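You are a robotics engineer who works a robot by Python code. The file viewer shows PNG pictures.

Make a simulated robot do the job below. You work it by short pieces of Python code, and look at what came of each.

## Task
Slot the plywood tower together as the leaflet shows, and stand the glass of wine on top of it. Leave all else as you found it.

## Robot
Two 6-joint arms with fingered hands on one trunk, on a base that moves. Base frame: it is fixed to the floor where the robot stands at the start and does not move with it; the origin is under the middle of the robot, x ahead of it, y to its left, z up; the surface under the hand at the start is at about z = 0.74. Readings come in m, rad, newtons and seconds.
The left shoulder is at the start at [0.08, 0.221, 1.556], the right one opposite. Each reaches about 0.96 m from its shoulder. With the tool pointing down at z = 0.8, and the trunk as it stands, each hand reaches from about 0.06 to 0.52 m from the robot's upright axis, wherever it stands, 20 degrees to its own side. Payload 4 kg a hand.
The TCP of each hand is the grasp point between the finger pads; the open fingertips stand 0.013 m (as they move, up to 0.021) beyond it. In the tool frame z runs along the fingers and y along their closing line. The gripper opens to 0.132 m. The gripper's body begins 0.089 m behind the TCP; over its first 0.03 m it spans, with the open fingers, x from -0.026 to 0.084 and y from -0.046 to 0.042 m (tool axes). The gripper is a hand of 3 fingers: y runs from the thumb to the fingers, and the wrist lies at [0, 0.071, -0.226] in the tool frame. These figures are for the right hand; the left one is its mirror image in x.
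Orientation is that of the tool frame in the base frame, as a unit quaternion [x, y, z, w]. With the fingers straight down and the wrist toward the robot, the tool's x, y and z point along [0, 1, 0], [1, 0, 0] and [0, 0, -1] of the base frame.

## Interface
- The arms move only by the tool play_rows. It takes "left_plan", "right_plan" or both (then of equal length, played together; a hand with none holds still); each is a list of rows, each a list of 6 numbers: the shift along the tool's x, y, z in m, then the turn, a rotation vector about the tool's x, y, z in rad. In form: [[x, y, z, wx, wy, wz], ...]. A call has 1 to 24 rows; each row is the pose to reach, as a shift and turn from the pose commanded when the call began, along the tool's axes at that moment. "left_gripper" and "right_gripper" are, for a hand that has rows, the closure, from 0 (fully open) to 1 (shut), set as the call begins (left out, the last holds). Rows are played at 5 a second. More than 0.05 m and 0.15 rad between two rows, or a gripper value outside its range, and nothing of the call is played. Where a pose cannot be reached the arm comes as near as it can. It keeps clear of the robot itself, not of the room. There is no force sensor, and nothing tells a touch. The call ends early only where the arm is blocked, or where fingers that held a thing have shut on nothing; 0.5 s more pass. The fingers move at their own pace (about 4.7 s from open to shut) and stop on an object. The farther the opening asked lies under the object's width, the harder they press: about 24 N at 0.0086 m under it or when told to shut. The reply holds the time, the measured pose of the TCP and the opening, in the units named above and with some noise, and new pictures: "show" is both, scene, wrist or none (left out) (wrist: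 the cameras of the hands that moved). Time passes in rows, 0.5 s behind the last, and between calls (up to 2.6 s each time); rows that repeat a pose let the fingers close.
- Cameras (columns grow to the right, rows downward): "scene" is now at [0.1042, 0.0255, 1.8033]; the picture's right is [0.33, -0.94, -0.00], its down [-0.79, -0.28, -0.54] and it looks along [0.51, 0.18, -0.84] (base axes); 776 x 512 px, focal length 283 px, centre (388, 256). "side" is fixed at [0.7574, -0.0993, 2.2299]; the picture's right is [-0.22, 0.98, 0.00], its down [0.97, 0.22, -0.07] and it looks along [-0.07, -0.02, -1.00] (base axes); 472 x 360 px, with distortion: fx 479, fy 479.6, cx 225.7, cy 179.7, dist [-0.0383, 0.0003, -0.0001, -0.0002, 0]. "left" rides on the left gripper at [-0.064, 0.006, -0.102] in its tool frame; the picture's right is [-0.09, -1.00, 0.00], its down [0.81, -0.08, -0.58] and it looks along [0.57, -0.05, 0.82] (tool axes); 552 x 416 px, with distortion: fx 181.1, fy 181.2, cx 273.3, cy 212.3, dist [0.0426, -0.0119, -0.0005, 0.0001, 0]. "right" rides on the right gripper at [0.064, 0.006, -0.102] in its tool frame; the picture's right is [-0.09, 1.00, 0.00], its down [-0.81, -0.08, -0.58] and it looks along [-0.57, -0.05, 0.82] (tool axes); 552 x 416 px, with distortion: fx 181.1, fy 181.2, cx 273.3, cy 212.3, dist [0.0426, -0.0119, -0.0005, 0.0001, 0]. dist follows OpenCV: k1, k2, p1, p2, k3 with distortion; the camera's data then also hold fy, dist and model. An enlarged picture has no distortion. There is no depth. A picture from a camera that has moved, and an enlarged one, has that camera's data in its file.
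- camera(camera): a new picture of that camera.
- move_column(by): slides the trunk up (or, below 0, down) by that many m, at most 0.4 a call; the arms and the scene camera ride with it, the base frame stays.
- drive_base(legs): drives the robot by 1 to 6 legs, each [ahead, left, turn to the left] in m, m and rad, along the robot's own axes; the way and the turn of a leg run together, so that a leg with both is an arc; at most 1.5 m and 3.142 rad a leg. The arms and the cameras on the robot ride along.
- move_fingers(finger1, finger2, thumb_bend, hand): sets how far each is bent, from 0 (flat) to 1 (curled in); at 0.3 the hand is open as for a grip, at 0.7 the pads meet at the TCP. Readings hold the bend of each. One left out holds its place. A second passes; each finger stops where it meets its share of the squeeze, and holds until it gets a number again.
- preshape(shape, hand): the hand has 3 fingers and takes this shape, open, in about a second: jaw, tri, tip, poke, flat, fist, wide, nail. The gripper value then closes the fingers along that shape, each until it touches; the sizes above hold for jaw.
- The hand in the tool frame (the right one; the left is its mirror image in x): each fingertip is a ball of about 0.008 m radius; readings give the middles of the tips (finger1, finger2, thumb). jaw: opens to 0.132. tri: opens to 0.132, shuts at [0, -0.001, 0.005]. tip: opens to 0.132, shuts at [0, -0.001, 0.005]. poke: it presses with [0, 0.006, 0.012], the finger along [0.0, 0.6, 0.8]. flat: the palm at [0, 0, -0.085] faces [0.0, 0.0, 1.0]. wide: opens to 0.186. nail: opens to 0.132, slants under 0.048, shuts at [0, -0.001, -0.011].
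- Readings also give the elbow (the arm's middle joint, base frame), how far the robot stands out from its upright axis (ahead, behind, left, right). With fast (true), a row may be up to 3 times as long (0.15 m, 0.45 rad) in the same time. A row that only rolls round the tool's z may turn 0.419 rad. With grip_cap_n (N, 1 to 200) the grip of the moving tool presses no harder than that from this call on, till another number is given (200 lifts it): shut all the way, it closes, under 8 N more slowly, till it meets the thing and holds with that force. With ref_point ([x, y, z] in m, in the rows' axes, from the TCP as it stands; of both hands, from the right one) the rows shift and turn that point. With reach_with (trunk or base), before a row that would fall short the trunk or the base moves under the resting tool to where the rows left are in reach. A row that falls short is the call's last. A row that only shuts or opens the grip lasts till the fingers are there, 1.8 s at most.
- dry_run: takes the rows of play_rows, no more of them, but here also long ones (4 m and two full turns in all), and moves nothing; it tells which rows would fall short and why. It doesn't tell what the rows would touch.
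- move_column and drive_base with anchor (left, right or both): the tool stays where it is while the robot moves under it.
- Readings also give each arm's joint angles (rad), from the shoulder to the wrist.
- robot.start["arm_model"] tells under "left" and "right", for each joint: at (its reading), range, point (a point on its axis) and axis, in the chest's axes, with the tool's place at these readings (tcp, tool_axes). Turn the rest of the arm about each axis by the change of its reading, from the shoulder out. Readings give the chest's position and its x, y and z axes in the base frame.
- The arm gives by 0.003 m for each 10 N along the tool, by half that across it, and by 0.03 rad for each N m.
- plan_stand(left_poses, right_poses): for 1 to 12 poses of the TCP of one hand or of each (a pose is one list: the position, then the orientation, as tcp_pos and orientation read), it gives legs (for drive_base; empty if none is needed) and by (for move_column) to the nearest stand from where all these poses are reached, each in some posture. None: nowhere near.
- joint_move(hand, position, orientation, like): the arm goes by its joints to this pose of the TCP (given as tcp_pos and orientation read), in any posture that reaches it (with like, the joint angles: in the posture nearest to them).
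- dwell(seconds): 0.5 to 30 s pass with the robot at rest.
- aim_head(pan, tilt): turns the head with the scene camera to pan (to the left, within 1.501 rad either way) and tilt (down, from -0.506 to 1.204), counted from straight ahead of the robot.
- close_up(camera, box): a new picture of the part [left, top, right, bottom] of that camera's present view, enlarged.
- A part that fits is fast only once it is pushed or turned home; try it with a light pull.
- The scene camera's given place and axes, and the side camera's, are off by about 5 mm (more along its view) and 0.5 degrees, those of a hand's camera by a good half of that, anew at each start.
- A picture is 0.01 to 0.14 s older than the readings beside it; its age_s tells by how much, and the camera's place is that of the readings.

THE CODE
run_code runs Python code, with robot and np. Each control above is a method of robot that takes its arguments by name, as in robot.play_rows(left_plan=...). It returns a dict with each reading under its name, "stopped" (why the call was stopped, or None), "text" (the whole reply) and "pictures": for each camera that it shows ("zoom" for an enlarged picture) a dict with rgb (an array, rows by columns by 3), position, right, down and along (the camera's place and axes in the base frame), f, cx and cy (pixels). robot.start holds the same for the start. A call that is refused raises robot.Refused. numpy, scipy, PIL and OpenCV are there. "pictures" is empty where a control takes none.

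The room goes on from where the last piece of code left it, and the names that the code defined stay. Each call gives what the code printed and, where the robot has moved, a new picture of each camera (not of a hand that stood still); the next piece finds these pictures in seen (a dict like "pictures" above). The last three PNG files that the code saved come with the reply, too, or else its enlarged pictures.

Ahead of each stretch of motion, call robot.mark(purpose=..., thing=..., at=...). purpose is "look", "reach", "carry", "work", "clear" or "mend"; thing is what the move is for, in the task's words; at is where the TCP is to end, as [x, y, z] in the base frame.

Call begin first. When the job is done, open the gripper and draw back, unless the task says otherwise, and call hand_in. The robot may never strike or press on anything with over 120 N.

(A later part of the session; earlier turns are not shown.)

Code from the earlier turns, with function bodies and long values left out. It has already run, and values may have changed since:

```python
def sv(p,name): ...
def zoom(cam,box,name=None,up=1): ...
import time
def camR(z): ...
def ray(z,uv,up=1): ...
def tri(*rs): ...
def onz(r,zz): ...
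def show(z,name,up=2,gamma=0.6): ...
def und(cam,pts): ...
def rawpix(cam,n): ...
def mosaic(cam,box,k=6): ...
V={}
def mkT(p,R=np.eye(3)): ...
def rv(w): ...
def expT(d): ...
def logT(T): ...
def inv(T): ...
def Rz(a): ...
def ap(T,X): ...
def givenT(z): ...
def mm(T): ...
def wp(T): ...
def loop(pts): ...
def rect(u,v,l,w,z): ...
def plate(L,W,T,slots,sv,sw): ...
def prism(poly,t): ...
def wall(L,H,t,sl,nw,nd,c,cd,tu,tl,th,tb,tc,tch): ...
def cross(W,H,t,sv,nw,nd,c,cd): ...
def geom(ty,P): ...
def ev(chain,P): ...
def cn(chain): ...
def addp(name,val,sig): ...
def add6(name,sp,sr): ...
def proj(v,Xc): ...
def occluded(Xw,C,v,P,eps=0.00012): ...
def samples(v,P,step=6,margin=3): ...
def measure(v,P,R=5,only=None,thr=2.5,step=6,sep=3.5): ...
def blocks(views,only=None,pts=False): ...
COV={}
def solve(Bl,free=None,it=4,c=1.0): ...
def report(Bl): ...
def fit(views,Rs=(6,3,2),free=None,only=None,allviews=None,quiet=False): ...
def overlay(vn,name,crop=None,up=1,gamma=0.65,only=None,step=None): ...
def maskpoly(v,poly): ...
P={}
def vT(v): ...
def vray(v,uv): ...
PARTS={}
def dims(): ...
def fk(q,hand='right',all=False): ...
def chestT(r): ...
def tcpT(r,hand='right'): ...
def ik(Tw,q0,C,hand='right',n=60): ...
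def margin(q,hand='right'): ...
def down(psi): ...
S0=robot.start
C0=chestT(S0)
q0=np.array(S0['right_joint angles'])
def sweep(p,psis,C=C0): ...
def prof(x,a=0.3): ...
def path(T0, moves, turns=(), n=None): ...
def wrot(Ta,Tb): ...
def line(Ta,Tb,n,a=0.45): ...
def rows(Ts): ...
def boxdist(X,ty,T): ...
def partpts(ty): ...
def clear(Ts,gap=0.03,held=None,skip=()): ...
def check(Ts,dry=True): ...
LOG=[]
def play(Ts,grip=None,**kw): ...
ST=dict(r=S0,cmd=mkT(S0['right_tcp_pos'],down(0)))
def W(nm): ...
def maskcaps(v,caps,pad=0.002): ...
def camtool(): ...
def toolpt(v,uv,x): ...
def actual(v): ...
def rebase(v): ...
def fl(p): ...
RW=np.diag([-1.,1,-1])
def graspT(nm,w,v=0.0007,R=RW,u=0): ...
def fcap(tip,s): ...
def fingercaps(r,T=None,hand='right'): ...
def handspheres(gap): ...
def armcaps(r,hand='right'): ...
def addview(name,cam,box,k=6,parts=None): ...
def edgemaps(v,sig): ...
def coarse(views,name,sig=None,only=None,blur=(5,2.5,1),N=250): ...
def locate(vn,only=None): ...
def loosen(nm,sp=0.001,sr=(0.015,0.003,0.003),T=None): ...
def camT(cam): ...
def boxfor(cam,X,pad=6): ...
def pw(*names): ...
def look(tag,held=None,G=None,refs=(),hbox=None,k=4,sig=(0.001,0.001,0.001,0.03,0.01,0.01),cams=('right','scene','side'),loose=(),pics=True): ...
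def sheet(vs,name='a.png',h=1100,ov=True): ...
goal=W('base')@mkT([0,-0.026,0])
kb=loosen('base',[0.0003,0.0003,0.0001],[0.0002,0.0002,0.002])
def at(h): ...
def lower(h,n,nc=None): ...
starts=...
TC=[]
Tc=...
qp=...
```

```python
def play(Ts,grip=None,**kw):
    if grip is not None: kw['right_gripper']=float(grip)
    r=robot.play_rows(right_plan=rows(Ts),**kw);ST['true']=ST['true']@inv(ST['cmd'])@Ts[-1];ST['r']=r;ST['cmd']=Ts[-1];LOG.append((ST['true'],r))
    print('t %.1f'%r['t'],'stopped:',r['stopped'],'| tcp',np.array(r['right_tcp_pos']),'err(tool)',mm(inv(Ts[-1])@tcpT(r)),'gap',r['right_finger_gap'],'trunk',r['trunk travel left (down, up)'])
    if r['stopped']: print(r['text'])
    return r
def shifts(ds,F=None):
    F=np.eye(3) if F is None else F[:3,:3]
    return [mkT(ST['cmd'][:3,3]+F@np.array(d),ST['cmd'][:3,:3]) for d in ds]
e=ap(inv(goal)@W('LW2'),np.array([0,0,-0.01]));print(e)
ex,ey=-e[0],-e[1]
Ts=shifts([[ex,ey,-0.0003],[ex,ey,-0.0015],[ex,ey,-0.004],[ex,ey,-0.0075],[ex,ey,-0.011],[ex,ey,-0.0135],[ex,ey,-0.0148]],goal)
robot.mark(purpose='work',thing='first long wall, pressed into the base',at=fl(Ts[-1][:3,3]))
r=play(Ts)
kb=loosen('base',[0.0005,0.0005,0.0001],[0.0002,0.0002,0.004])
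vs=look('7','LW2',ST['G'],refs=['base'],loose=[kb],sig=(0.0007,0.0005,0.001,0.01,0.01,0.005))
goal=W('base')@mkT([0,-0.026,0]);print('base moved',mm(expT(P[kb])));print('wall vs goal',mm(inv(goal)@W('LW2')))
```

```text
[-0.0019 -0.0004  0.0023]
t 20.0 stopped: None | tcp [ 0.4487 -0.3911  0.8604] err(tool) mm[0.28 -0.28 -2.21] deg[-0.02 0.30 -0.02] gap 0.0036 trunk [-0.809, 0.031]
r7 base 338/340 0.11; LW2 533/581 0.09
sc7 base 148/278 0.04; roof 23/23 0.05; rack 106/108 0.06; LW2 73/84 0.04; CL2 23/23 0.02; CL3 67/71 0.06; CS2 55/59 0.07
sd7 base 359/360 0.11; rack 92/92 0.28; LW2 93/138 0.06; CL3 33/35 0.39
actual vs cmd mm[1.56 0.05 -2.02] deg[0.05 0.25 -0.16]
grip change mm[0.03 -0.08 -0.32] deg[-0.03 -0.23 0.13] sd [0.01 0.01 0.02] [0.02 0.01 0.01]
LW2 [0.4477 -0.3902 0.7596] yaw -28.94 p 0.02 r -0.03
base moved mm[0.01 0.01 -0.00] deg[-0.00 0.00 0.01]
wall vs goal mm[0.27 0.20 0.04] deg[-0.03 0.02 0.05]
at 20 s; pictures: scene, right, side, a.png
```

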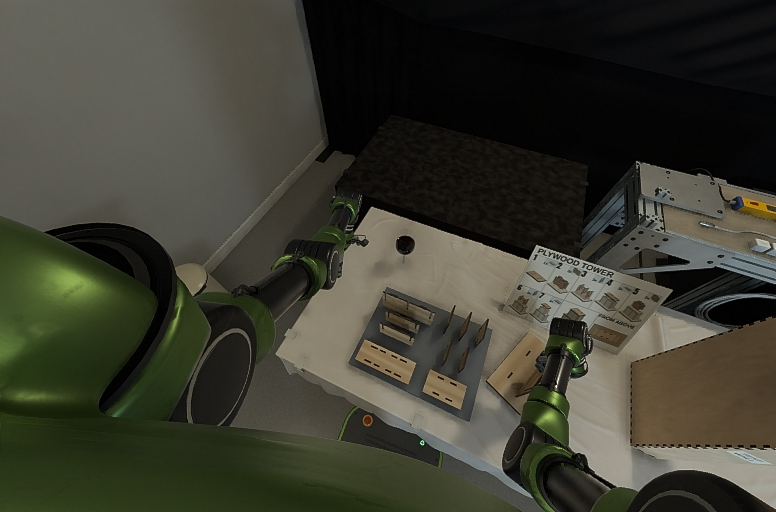

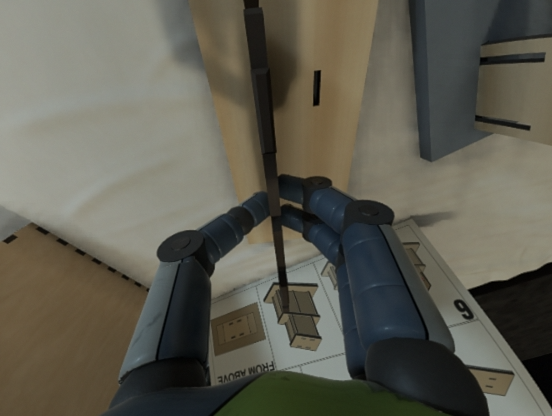

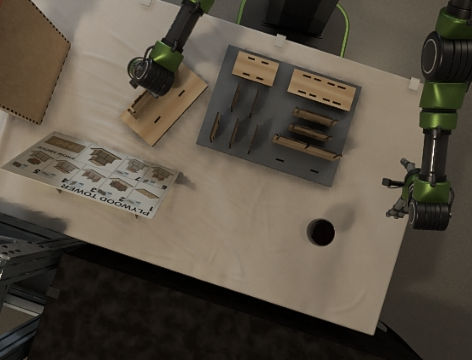

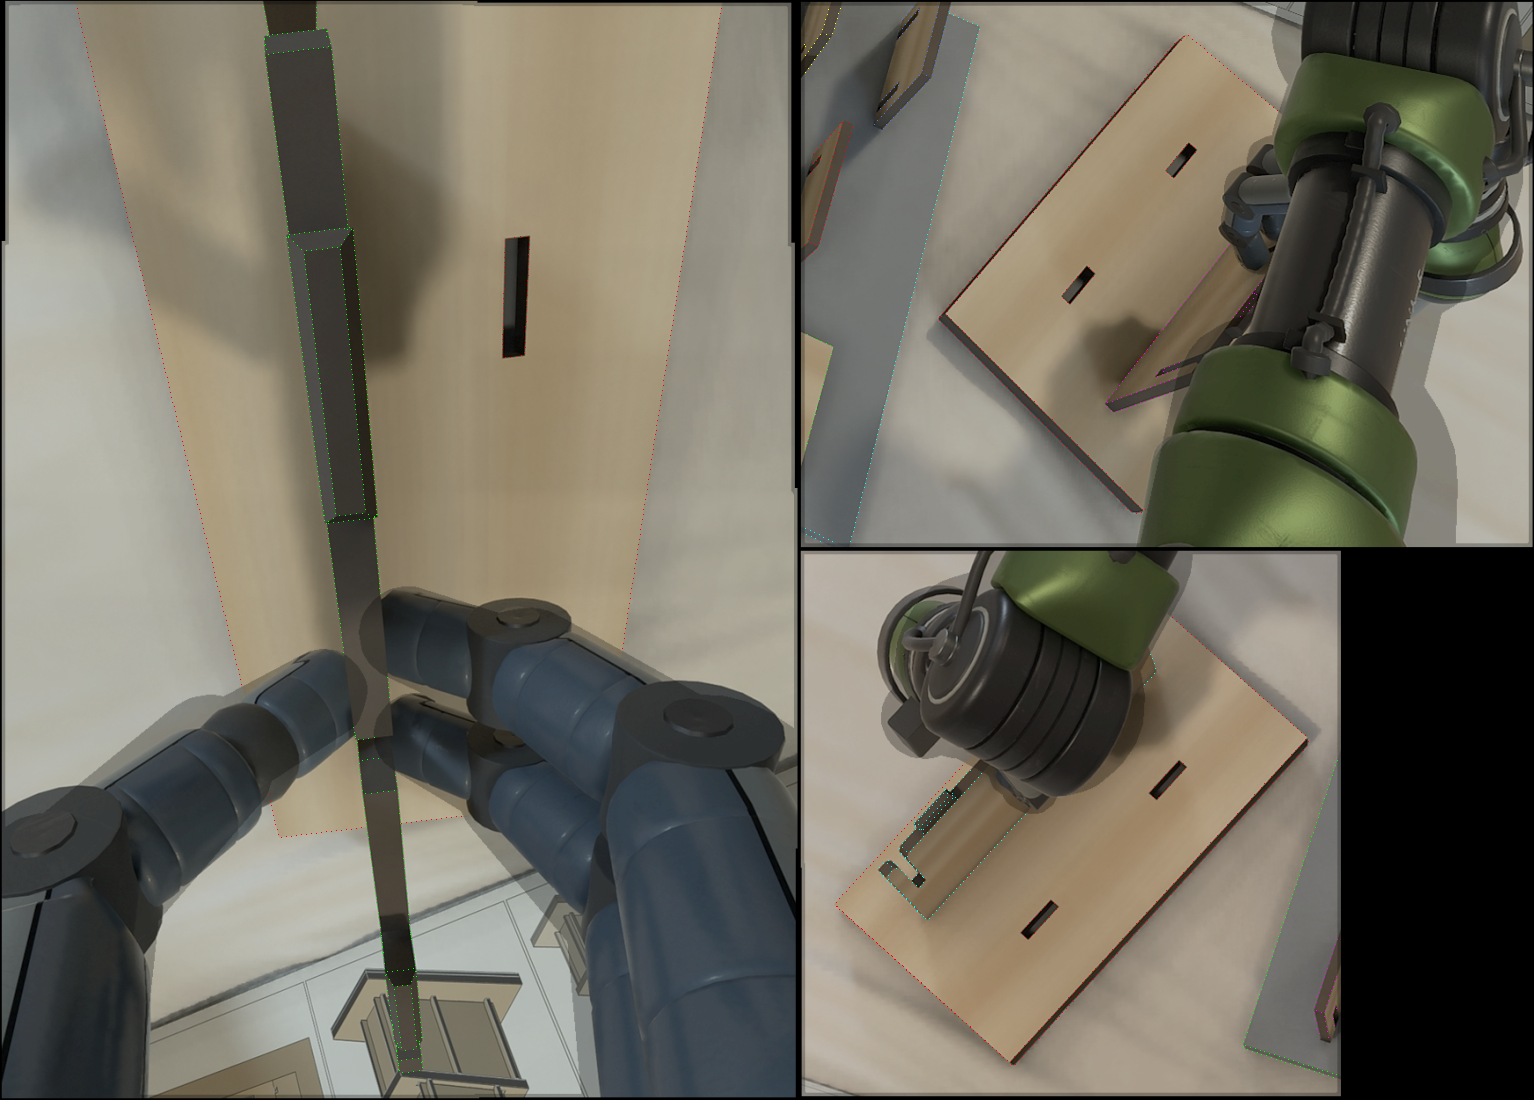

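```python
def setdown(nm,sp=0.0003,sr=(0.015,0.002,0.003)): return loosen(nm,sp,sr)
def retreat(Th,zup,n=24,r0=2,r1=8,m0=6,ramp=0.22):
    T0=ST['cmd'];d=(Th-T0)[:3,3];up=zup-T0[2,3]
    return path(T0,[([0,0,0.002],0,2),([0,0,up-0.002],r0,r1),([d[0],d[1],0],m0,n,0.4),([0,0,d[2]-up],n-8,n)],[(wrot(T0,Th),m0,n,ramp)],n)
kw2=setdown('LW2')
PARTS['LW1']=V['r0']['parts']['LW1']
Th=graspT('LW1',0.155,v=0.0)
Ts=retreat(Th,0.93);check(Ts);clear(Ts,0.019)
robot.mark(purpose='reach',thing='second long wall',at=fl(graspT('LW1',0.102)[:3,3]))
r=play(Ts,0.865)
k1=loosen('LW1',0.0003)
def relocate(vs,ks,**kw):
    for k in ks: coarse(vs,k)
    fit(vs,(4,2.5,2),free=list(ks)+['n_'+n for n in vs],**kw)
    for k in ks: print(k,mm(expT(P[k])))
    if vs[0][0]=='r': ST['A']=actual(V[vs[0]]);print('actual vs cmd',mm(inv(ST['cmd'])@ST['A']),'vs true',mm(inv(ST['true'])@ST['A']))
vs=look('8',refs=['LW1','SW2','base','LW2'],hbox=[190,0,450,300],loose=[k1,kw2],pics=False)
relocate(vs,[k1,kw2]);sheet(vs);print('wall vs goal',mm(inv(goal)@W('LW2')))
```

```text
margins [0.47 0.47 0.46 0.43 0.38 0.33 0.3  0.31 0.35 0.4  0.43 0.46 0.48 0.5  0.53 0.56 0.6  0.66 0.73 0.81 0.89 0.89 0.85 0.84] qend [-0.71  0.3   0.    1.18 -0.57 -1.03 -2.16] max step [0.045 0.142]
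dry: every row is in reach
right fingertips at the last pose, as now bent (base frame): [[0.504, 0.077, 0.912], [0.506, 0.1, 0.912], [0.522, 0.087, 0.913]]
clear: hand-LW2 5.8@3, hand-LW1 21.3@19
t 25.8 stopped: None | tcp [0.5138 0.0883 0.9153] err(tool) mm[-0.93 1.08 0.50] deg[0.13 0.10 0.13] gap 0.0176 trunk [-0.809, 0.031]
r8 deck 418/432 0.09; rack 126/128 0.05; LW1 486/761 0.11; SW1 401/447 0.13; SW2 242/302 0.13
sc8 base 145/313 0.12; deck 221/224 0.11; roof 47/79 0.12; rack 239/261 0.09; LW1 46/50 0.06; LW2 245/292 0.09; SW1 108/165 0.09; SW2 75/93 0.14; CL1 53/86 0.16; CL2 71/93 0.07; CL3 89/95 0.08; CS2 25/28 0.07
sd8 base 420/421 0.12; deck 98/145 0.11; roof 247/248 0.06; rack 333/335 0.18; LW1 164/226 0.17; LW2 236/308 0.07; SW1 57/87 0.07; CL1 71/75 0.25; CL2 63/74 0.05; CL3 72/77 0.07; CS1 42/74 0.09; CS2 64/74 0.08
actual vs cmd mm[-1.93 1.41 0.37] deg[0.15 -0.04 0.04]
r8 deck 418/432 0.09; rack 126/128 0.05; LW1 486/761 0.11; SW1 401/447 0.13; SW2 242/302 0.13
sc8 base 145/313 0.12; deck 221/224 0.11; roof 47/79 0.12; rack 239/261 0.09; LW1 46/50 0.07; LW2 245/292 0.09; SW1 108/165 0.09; SW2 75/93 0.14; CL1 53/86 0.16; CL2 71/93 0.07; CL3 89/95 0.08; CS2 25/28 0.07
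sd8 base 420/421 0.12; deck 98/145 0.11; roof 247/248 0.06; rack 333/335 0.18; LW1 164/226 0.17; LW2 236/308 0.07; SW1 57/87 0.07; CL1 71/75 0.25; CL2 63/74 0.05; CL3 72/77 0.07; CS1 42/74 0.09; CS2 64/74 0.08
LW1_82 mm[-0.07 -0.12 0.02] deg[-0.03 0.03 -0.01]
LW2_81 mm[0.14 -0.02 -0.04] deg[0.07 -0.03 -0.02]
actual vs cmd mm[-1.93 1.41 0.37] deg[0.15 -0.04 0.04] vs true mm[-0.48 1.27 -1.54] deg[0.10 -0.05 0.13]
wall vs goal mm[0.41 0.18 0.01] deg[0.04 -0.01 0.02]
at 26 s; pictures: scene, right, side, a.png
```

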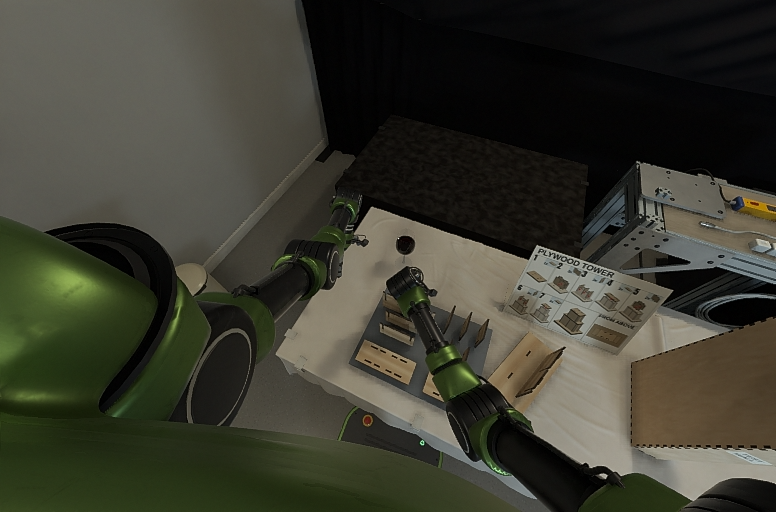

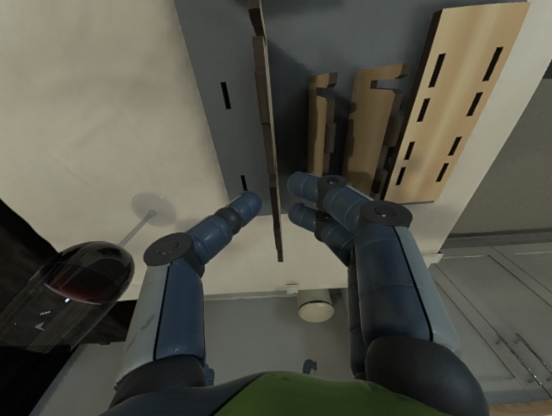

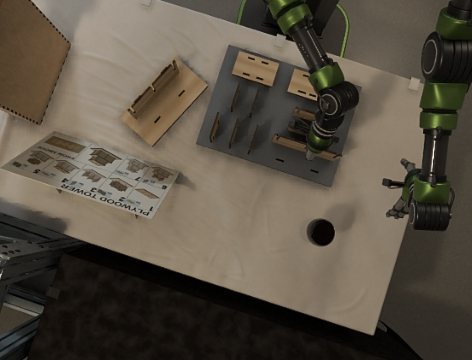

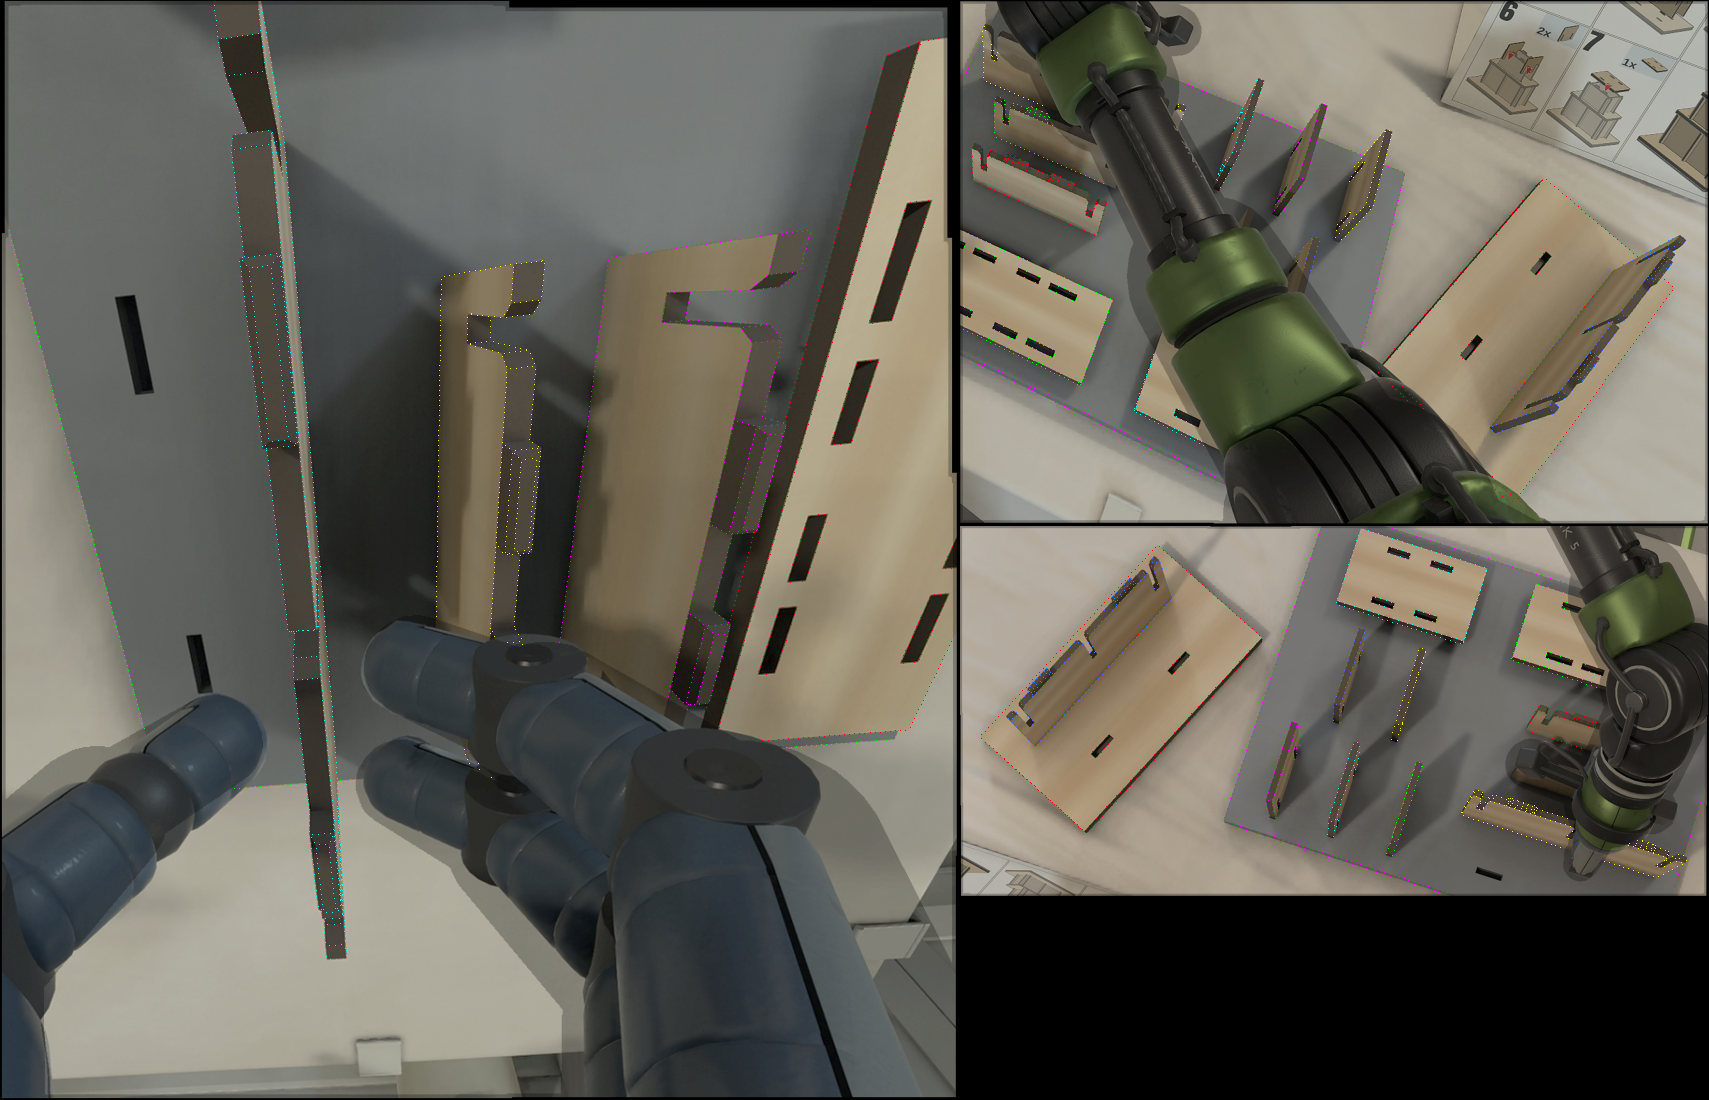

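```python
GLW=ST['G'].copy()
ST['cmd']=ST['A'];Tg=graspT('LW1',0.102,v=-0.0002)
r=play(line(ST['cmd'],Tg,5));r=play([ST['cmd']],1.0);print(r['right_fingertips'])
vs=look('9','LW1',inv(ST['cmd'])@W('LW1'),hbox=[200,0,450,300],cams=('right',),sig=(0.001,0.001,0.001,0.015,0.005,0.005))
print('in hand',mm(ST['G']@mkT([0,0,0.102],RW)))
def carry(Tp,zup,n=24,l1=7,m0=4,m1=21,t0=4,t1=22,d0=17,ramp=0.22,mr=0.35):
    T0=ST['cmd'];d=(Tp-T0)[:3,3];up=zup-T0[2,3]
    return path(T0,[([0,0,up],0,l1,0.5),([d[0],d[1],0],m0,m1,mr),([0,0,d[2]-up],d0,n,0.5)],[(wrot(T0,Tp),t0,t1,ramp)],n)
goal=W('base')@mkT([0,0.026,0])
G=expT([0,0,0,np.radians(3.7)-logT(ST['G']@mkT([0,0,0.102],RW))[3],0,0])@ST['G']
ETOW=expT(np.r_[np.array([0.3,-1.5,-1.9])/1e3,np.radians([0.03,0.1,0.05])])
ST['cmd']=ST['true'].copy()
Tp=goal@mkT([0,0,0.0114+0.008])@inv(G)@inv(ETOW)
Ts=carry(Tp,1.005);check(Ts);clear(Ts[1:],0.002,('LW1',G))
```

```text
t 27.1 stopped: None | tcp [0.5154 0.0858 0.8634] err(tool) mm[1.43 -0.50 -0.58] deg[-0.21 0.24 0.12] gap 0.0176 trunk [-0.809, 0.031]
t 28.6 stopped: None | tcp [0.5124 0.085  0.8622] err(tool) mm[2.49 2.42 0.62] deg[-0.21 0.24 0.05] gap 0.002 trunk [-0.809, 0.031]
[[0.0112, 0.0078, 0.0049], [-0.0117, 0.0081, 0.0052], [0.0001, -0.0081, 0.0033]]
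r9 deck 53/55 0.11; rack 65/66 0.05; LW1 372/865 0.09; SW1 446/494 0.11; SW2 315/409 0.13
actual vs cmd mm[0.97 1.45 1.11] deg[-0.10 0.11 -0.01]
grip change mm[-0.71 -0.02 -1.58] deg[0.83 -0.10 0.18] sd [0.01 0.01 0.03] [0.02 0.02 0.01]
LW1 [0.5146 0.0870 0.7613] yaw 84.85 p 0.01 r -0.70
in hand mm[-0.71 0.18 -1.57] deg[0.83 -0.10 0.18]
margins [0.93 0.91 0.84 0.76 0.72 0.73 0.67 0.61 0.54 0.49 0.44 0.39 0.35 0.32 0.29 0.26 0.22 0.18 0.16 0.18 0.24 0.31 0.35 0.36] qend [ 0.18  0.15  0.    1.29 -0.6  -1.65 -1.23] max step [0.04  0.142]
dry: every row is in reach
right fingertips at the last pose, as now bent (base frame): [[0.465, -0.331, 0.875], [0.486, -0.343, 0.875], [0.467, -0.352, 0.876]]
clear: hand-SW2 31.6@0, LW1-rack 7.6@0, LW1-CL1 24.9@8, LW1-CL2 26.1@11, LW1-CL3 29.0@12, LW1-LW2 39.5@17, hand-LW2 16.2@22, LW1-base 6.0@22
at 29 s; pictures: scene, right, side, a.png
```

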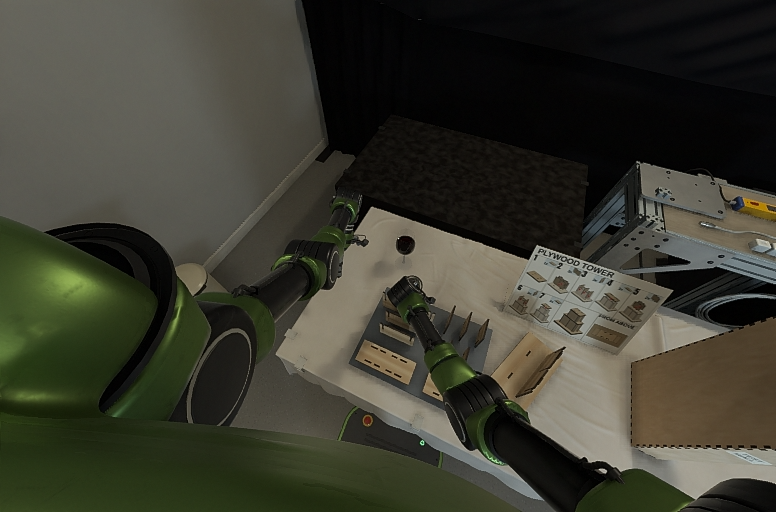

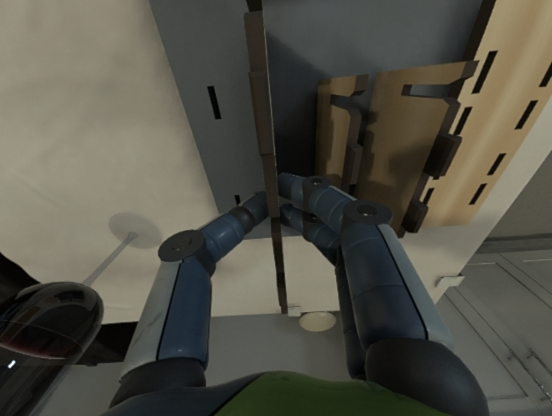

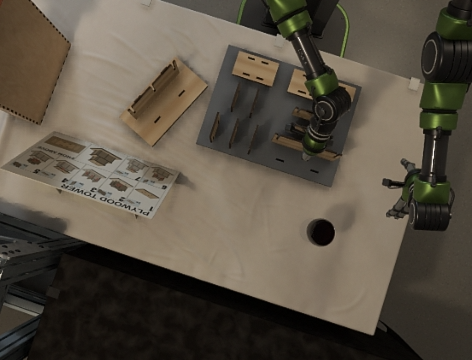

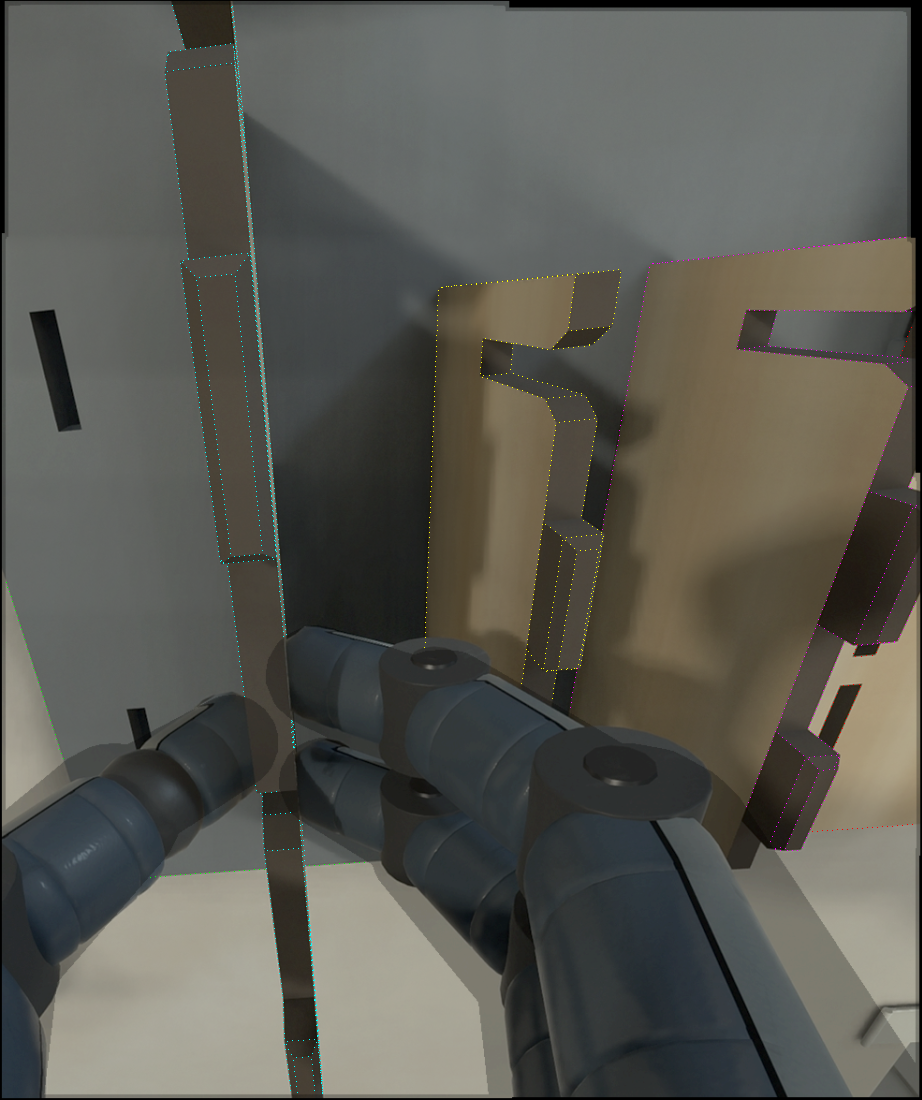

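```python
robot.mark(purpose='carry',thing='second long wall, to its slots in the base',at=fl((goal@inv(G))[:3,3]))
r=play(Ts)
kb=loosen('base',[0.0002,0.0002,0.0001],[0.0002,0.0002,0.001]);kw2=loosen('LW2',0.0002,(0.01,0.001,0.001))
vs=look('10','LW1',G,refs=['base','LW2'],loose=[kb,kw2])
goal=W('base')@mkT([0,0.026,0]);print('base moved',mm(expT(P[kb])));print('wall vs goal',mm(inv(goal)@W('LW1')));print('other',mm(inv(W('base'))@W('LW2')))
```

```text
t 34.2 stopped: None | tcp [ 0.4707 -0.3449  0.8788] err(tool) mm[1.12 -2.39 -1.42] deg[0.08 0.11 -0.02] gap 0.0017 trunk [-0.809, 0.031]
r10 base 173/177 0.39; LW1 520/964 0.33; LW2 916/974 0.12
sc10 base 88/217 0.07; roof 21/21 0.06; rack 108/108 0.08; LW1 56/134 0.43; LW2 3/5 0.05; CL2 20/20 0.03; CL3 66/70 0.08; CS2 54/58 0.07
sd10 base 315/316 0.14; rack 92/92 0.27; LW1 59/130 0.20; LW2 75/120 0.06; CL3 33/35 0.40
actual vs cmd mm[0.98 -2.28 -1.10] deg[0.08 0.10 -0.22]
grip change mm[0.02 0.46 -0.10] deg[0.88 -0.77 1.34] sd [0.01 0.01 0.02] [0.01 0.01 0.01]
LW1 [0.4721 -0.3467 0.7782] yaw -30.10 p -0.72 r -0.93
base moved mm[-0.00 -0.05 -0.06] deg[-0.00 -0.00 0.03]
wall vs goal mm[0.54 -1.89 18.76] deg[-0.93 -0.70 -1.15]
other mm[0.32 -25.83 0.07] deg[0.03 -0.00 -0.01]
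at 34 s; pictures: scene, right, side, a.png
```

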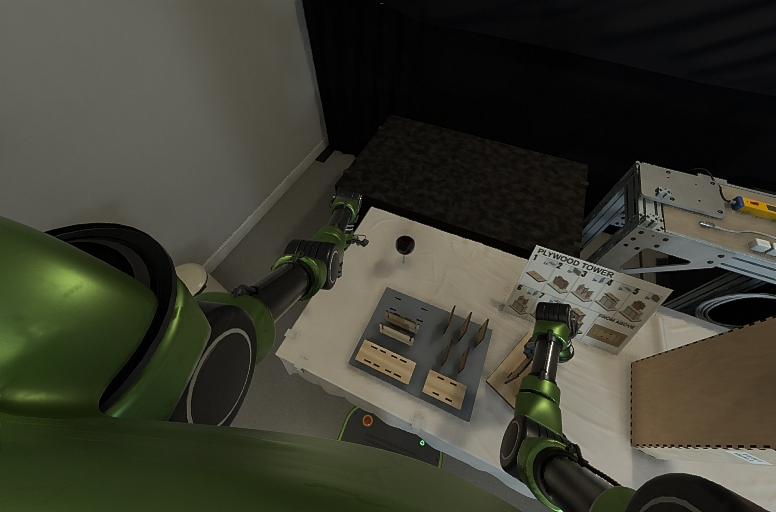

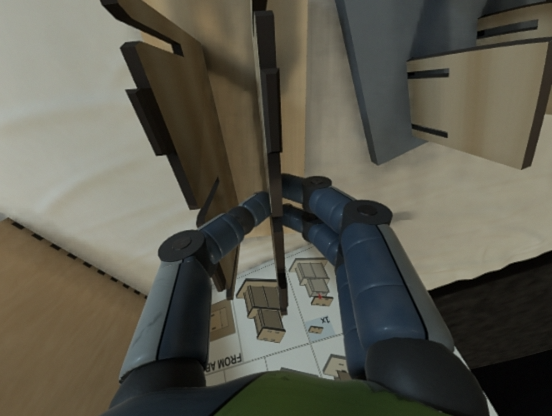

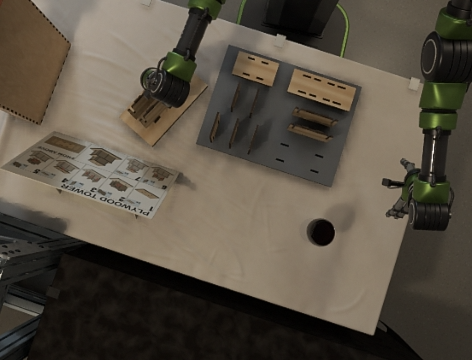

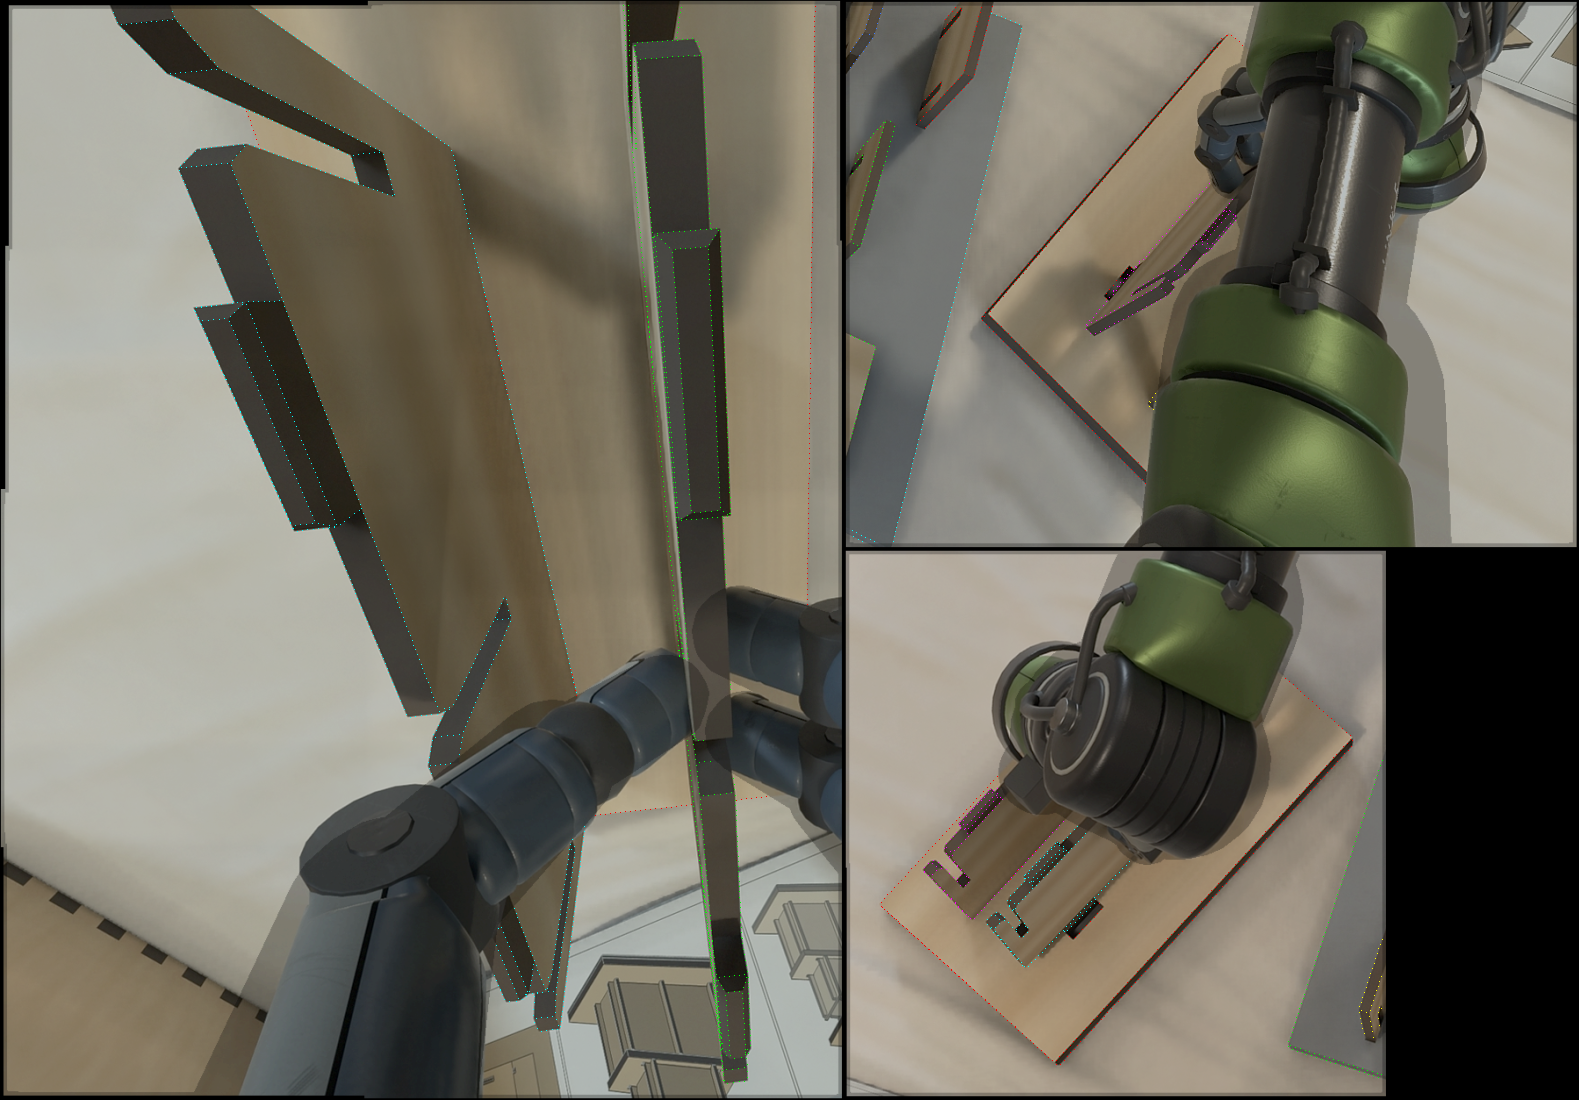

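```python
def multi(vs,g,nm,free,axis=3,offs=(-1.6,-0.8,0,0.8,1.6)):
    P0={k:P[k].copy() for k in free+[g]};best=None
    for o in offs:
        for k in P0:P[k]=P0[k].copy()
        P[g][axis]+=np.radians(o);fit(vs,(4,2.5,2),free=[g],only=[nm],quiet=True)
        s=sum((np.exp(-0.5*(b[2](P)/0.3)**2)).sum()/V[b[0]]['obs'][nm]['tot']*min(1,V[b[0]]['obs'][nm]['tot']/80) for b in blocks(vs,[nm]))
        print('  ',o,'%.2f'%s,mm(expT(P[g])))
        if best is None or s>best[0]: best=(s,P[g].copy())
    P[g]=best[1];fit(vs,(2.5,2),free=free+[g]);A=actual(V[vs[0]]);ST['A']=A;ST['G']=inv(A)@W(nm)
t0=time.time()
multi(vs,'g10','LW1',['n_r10','n_sc10',kb,kw2]);print(time.time()-t0)
goal=W('base')@mkT([0,0.026,0]);print('wall vs goal',mm(inv(goal)@W('LW1')));sheet(vs)
```

```text
-1.6 0.67 mm[0.01 0.76 -0.07] deg[-0.09 -0.78 1.28]
   -0.8 0.76 mm[0.02 0.51 -0.09] deg[0.68 -0.77 1.31]
   0 1.53 mm[0.02 0.28 -0.11] deg[1.30 -0.76 1.31]
   0.8 1.53 mm[0.02 0.27 -0.11] deg[1.30 -0.76 1.31]
   1.6 1.31 mm[0.02 0.26 -0.11] deg[1.33 -0.77 1.32]
r10 base 173/176 0.28; LW1 670/961 0.11; LW2 918/976 0.12
sc10 base 90/219 0.04; roof 21/21 0.06; rack 108/108 0.07; LW1 87/134 0.07; LW2 3/5 0.23; CL2 21/21 0.03; CL3 66/70 0.06; CS2 54/58 0.06
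sd10 base 316/323 0.10; rack 92/92 0.27; LW1 80/130 0.07; LW2 75/120 0.07; CL3 33/35 0.40
8.58794617652893
wall vs goal mm[0.51 -2.80 18.81] deg[-1.33 -0.68 -1.12]
at 34 s; pictures: a.png
```

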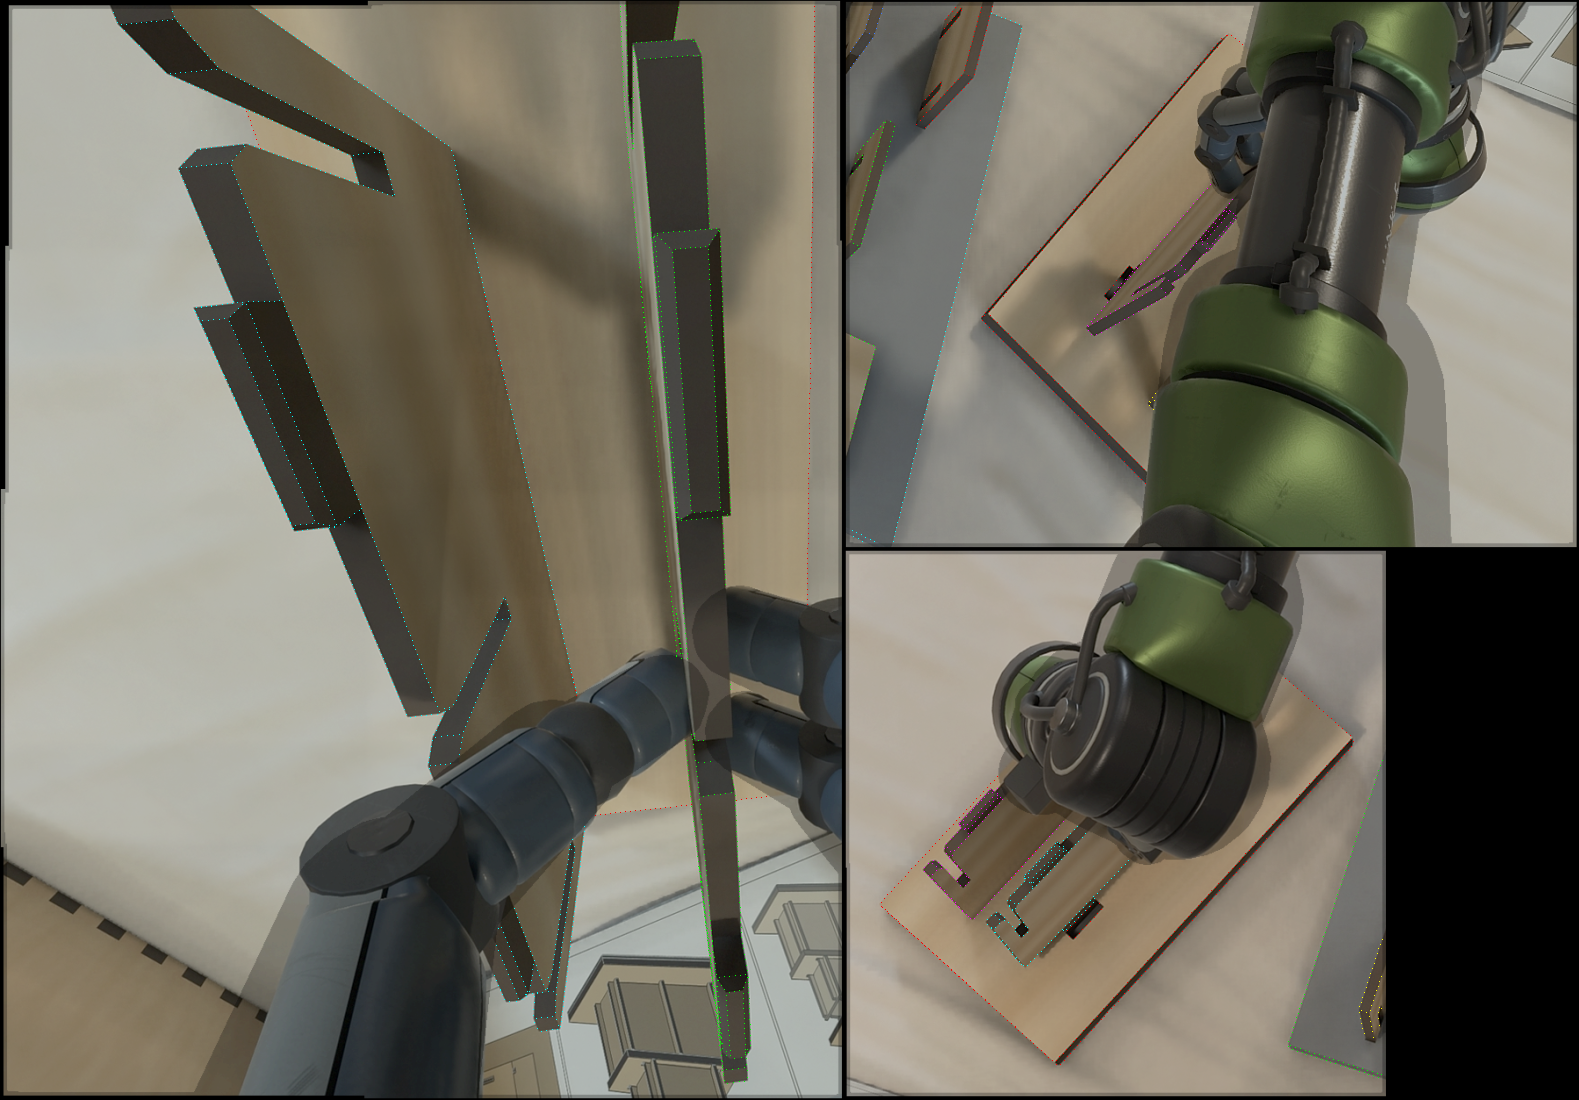

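```python
ST['cmd']=ST['A'];GLW=ST['G'].copy()
r=play(lower(0.0128,4,3))
vs=look('11','LW1',ST['G'],refs=['base','LW2'],loose=[kb,kw2],sig=(0.0003,0.0003,0.0003,0.005,0.003,0.003))
print('wall vs goal',mm(inv(goal)@W('LW1')))
print(ap(inv(goal)@W('LW1'),np.array([[-0.056,0,-0.0114],[0.056,0,-0.0114]]))*1e3)
```

```text
t 35.5 stopped: None | tcp [ 0.4733 -0.3439  0.8738] err(tool) mm[-0.98 1.57 -1.11] deg[0.31 -0.22 0.57] gap 0.0017 trunk [-0.809, 0.031]
r11 base 197/202 0.19; LW1 672/961 0.10; LW2 849/1001 0.14
sc11 base 85/214 0.05; roof 22/22 0.08; rack 108/108 0.07; LW1 94/140 0.07; LW2 4/7 0.26; CL2 21/21 0.04; CL3 67/71 0.06; CS2 54/58 0.07
sd11 base 309/315 0.10; rack 92/92 0.26; LW1 87/134 0.07; LW2 72/117 0.05; CL3 33/35 0.40
actual vs cmd mm[-0.29 1.53 0.26] deg[0.19 -0.23 0.50]
grip change mm[-0.00 -0.01 0.01] deg[0.03 0.01 -0.02] sd [0.01 0.01 0.02] [0.01 0.01 0.01]
LW1 [0.4736 -0.3440 0.7721] yaw -29.48 p -0.19 r -0.23
wall vs goal mm[0.57 1.16 12.66] deg[-0.22 -0.18 -0.50]
[[-55.3929   1.5977   1.0849]
 [ 56.6023   0.6256   1.4388]]
at 36 s; pictures: scene, right, side, a.png
```

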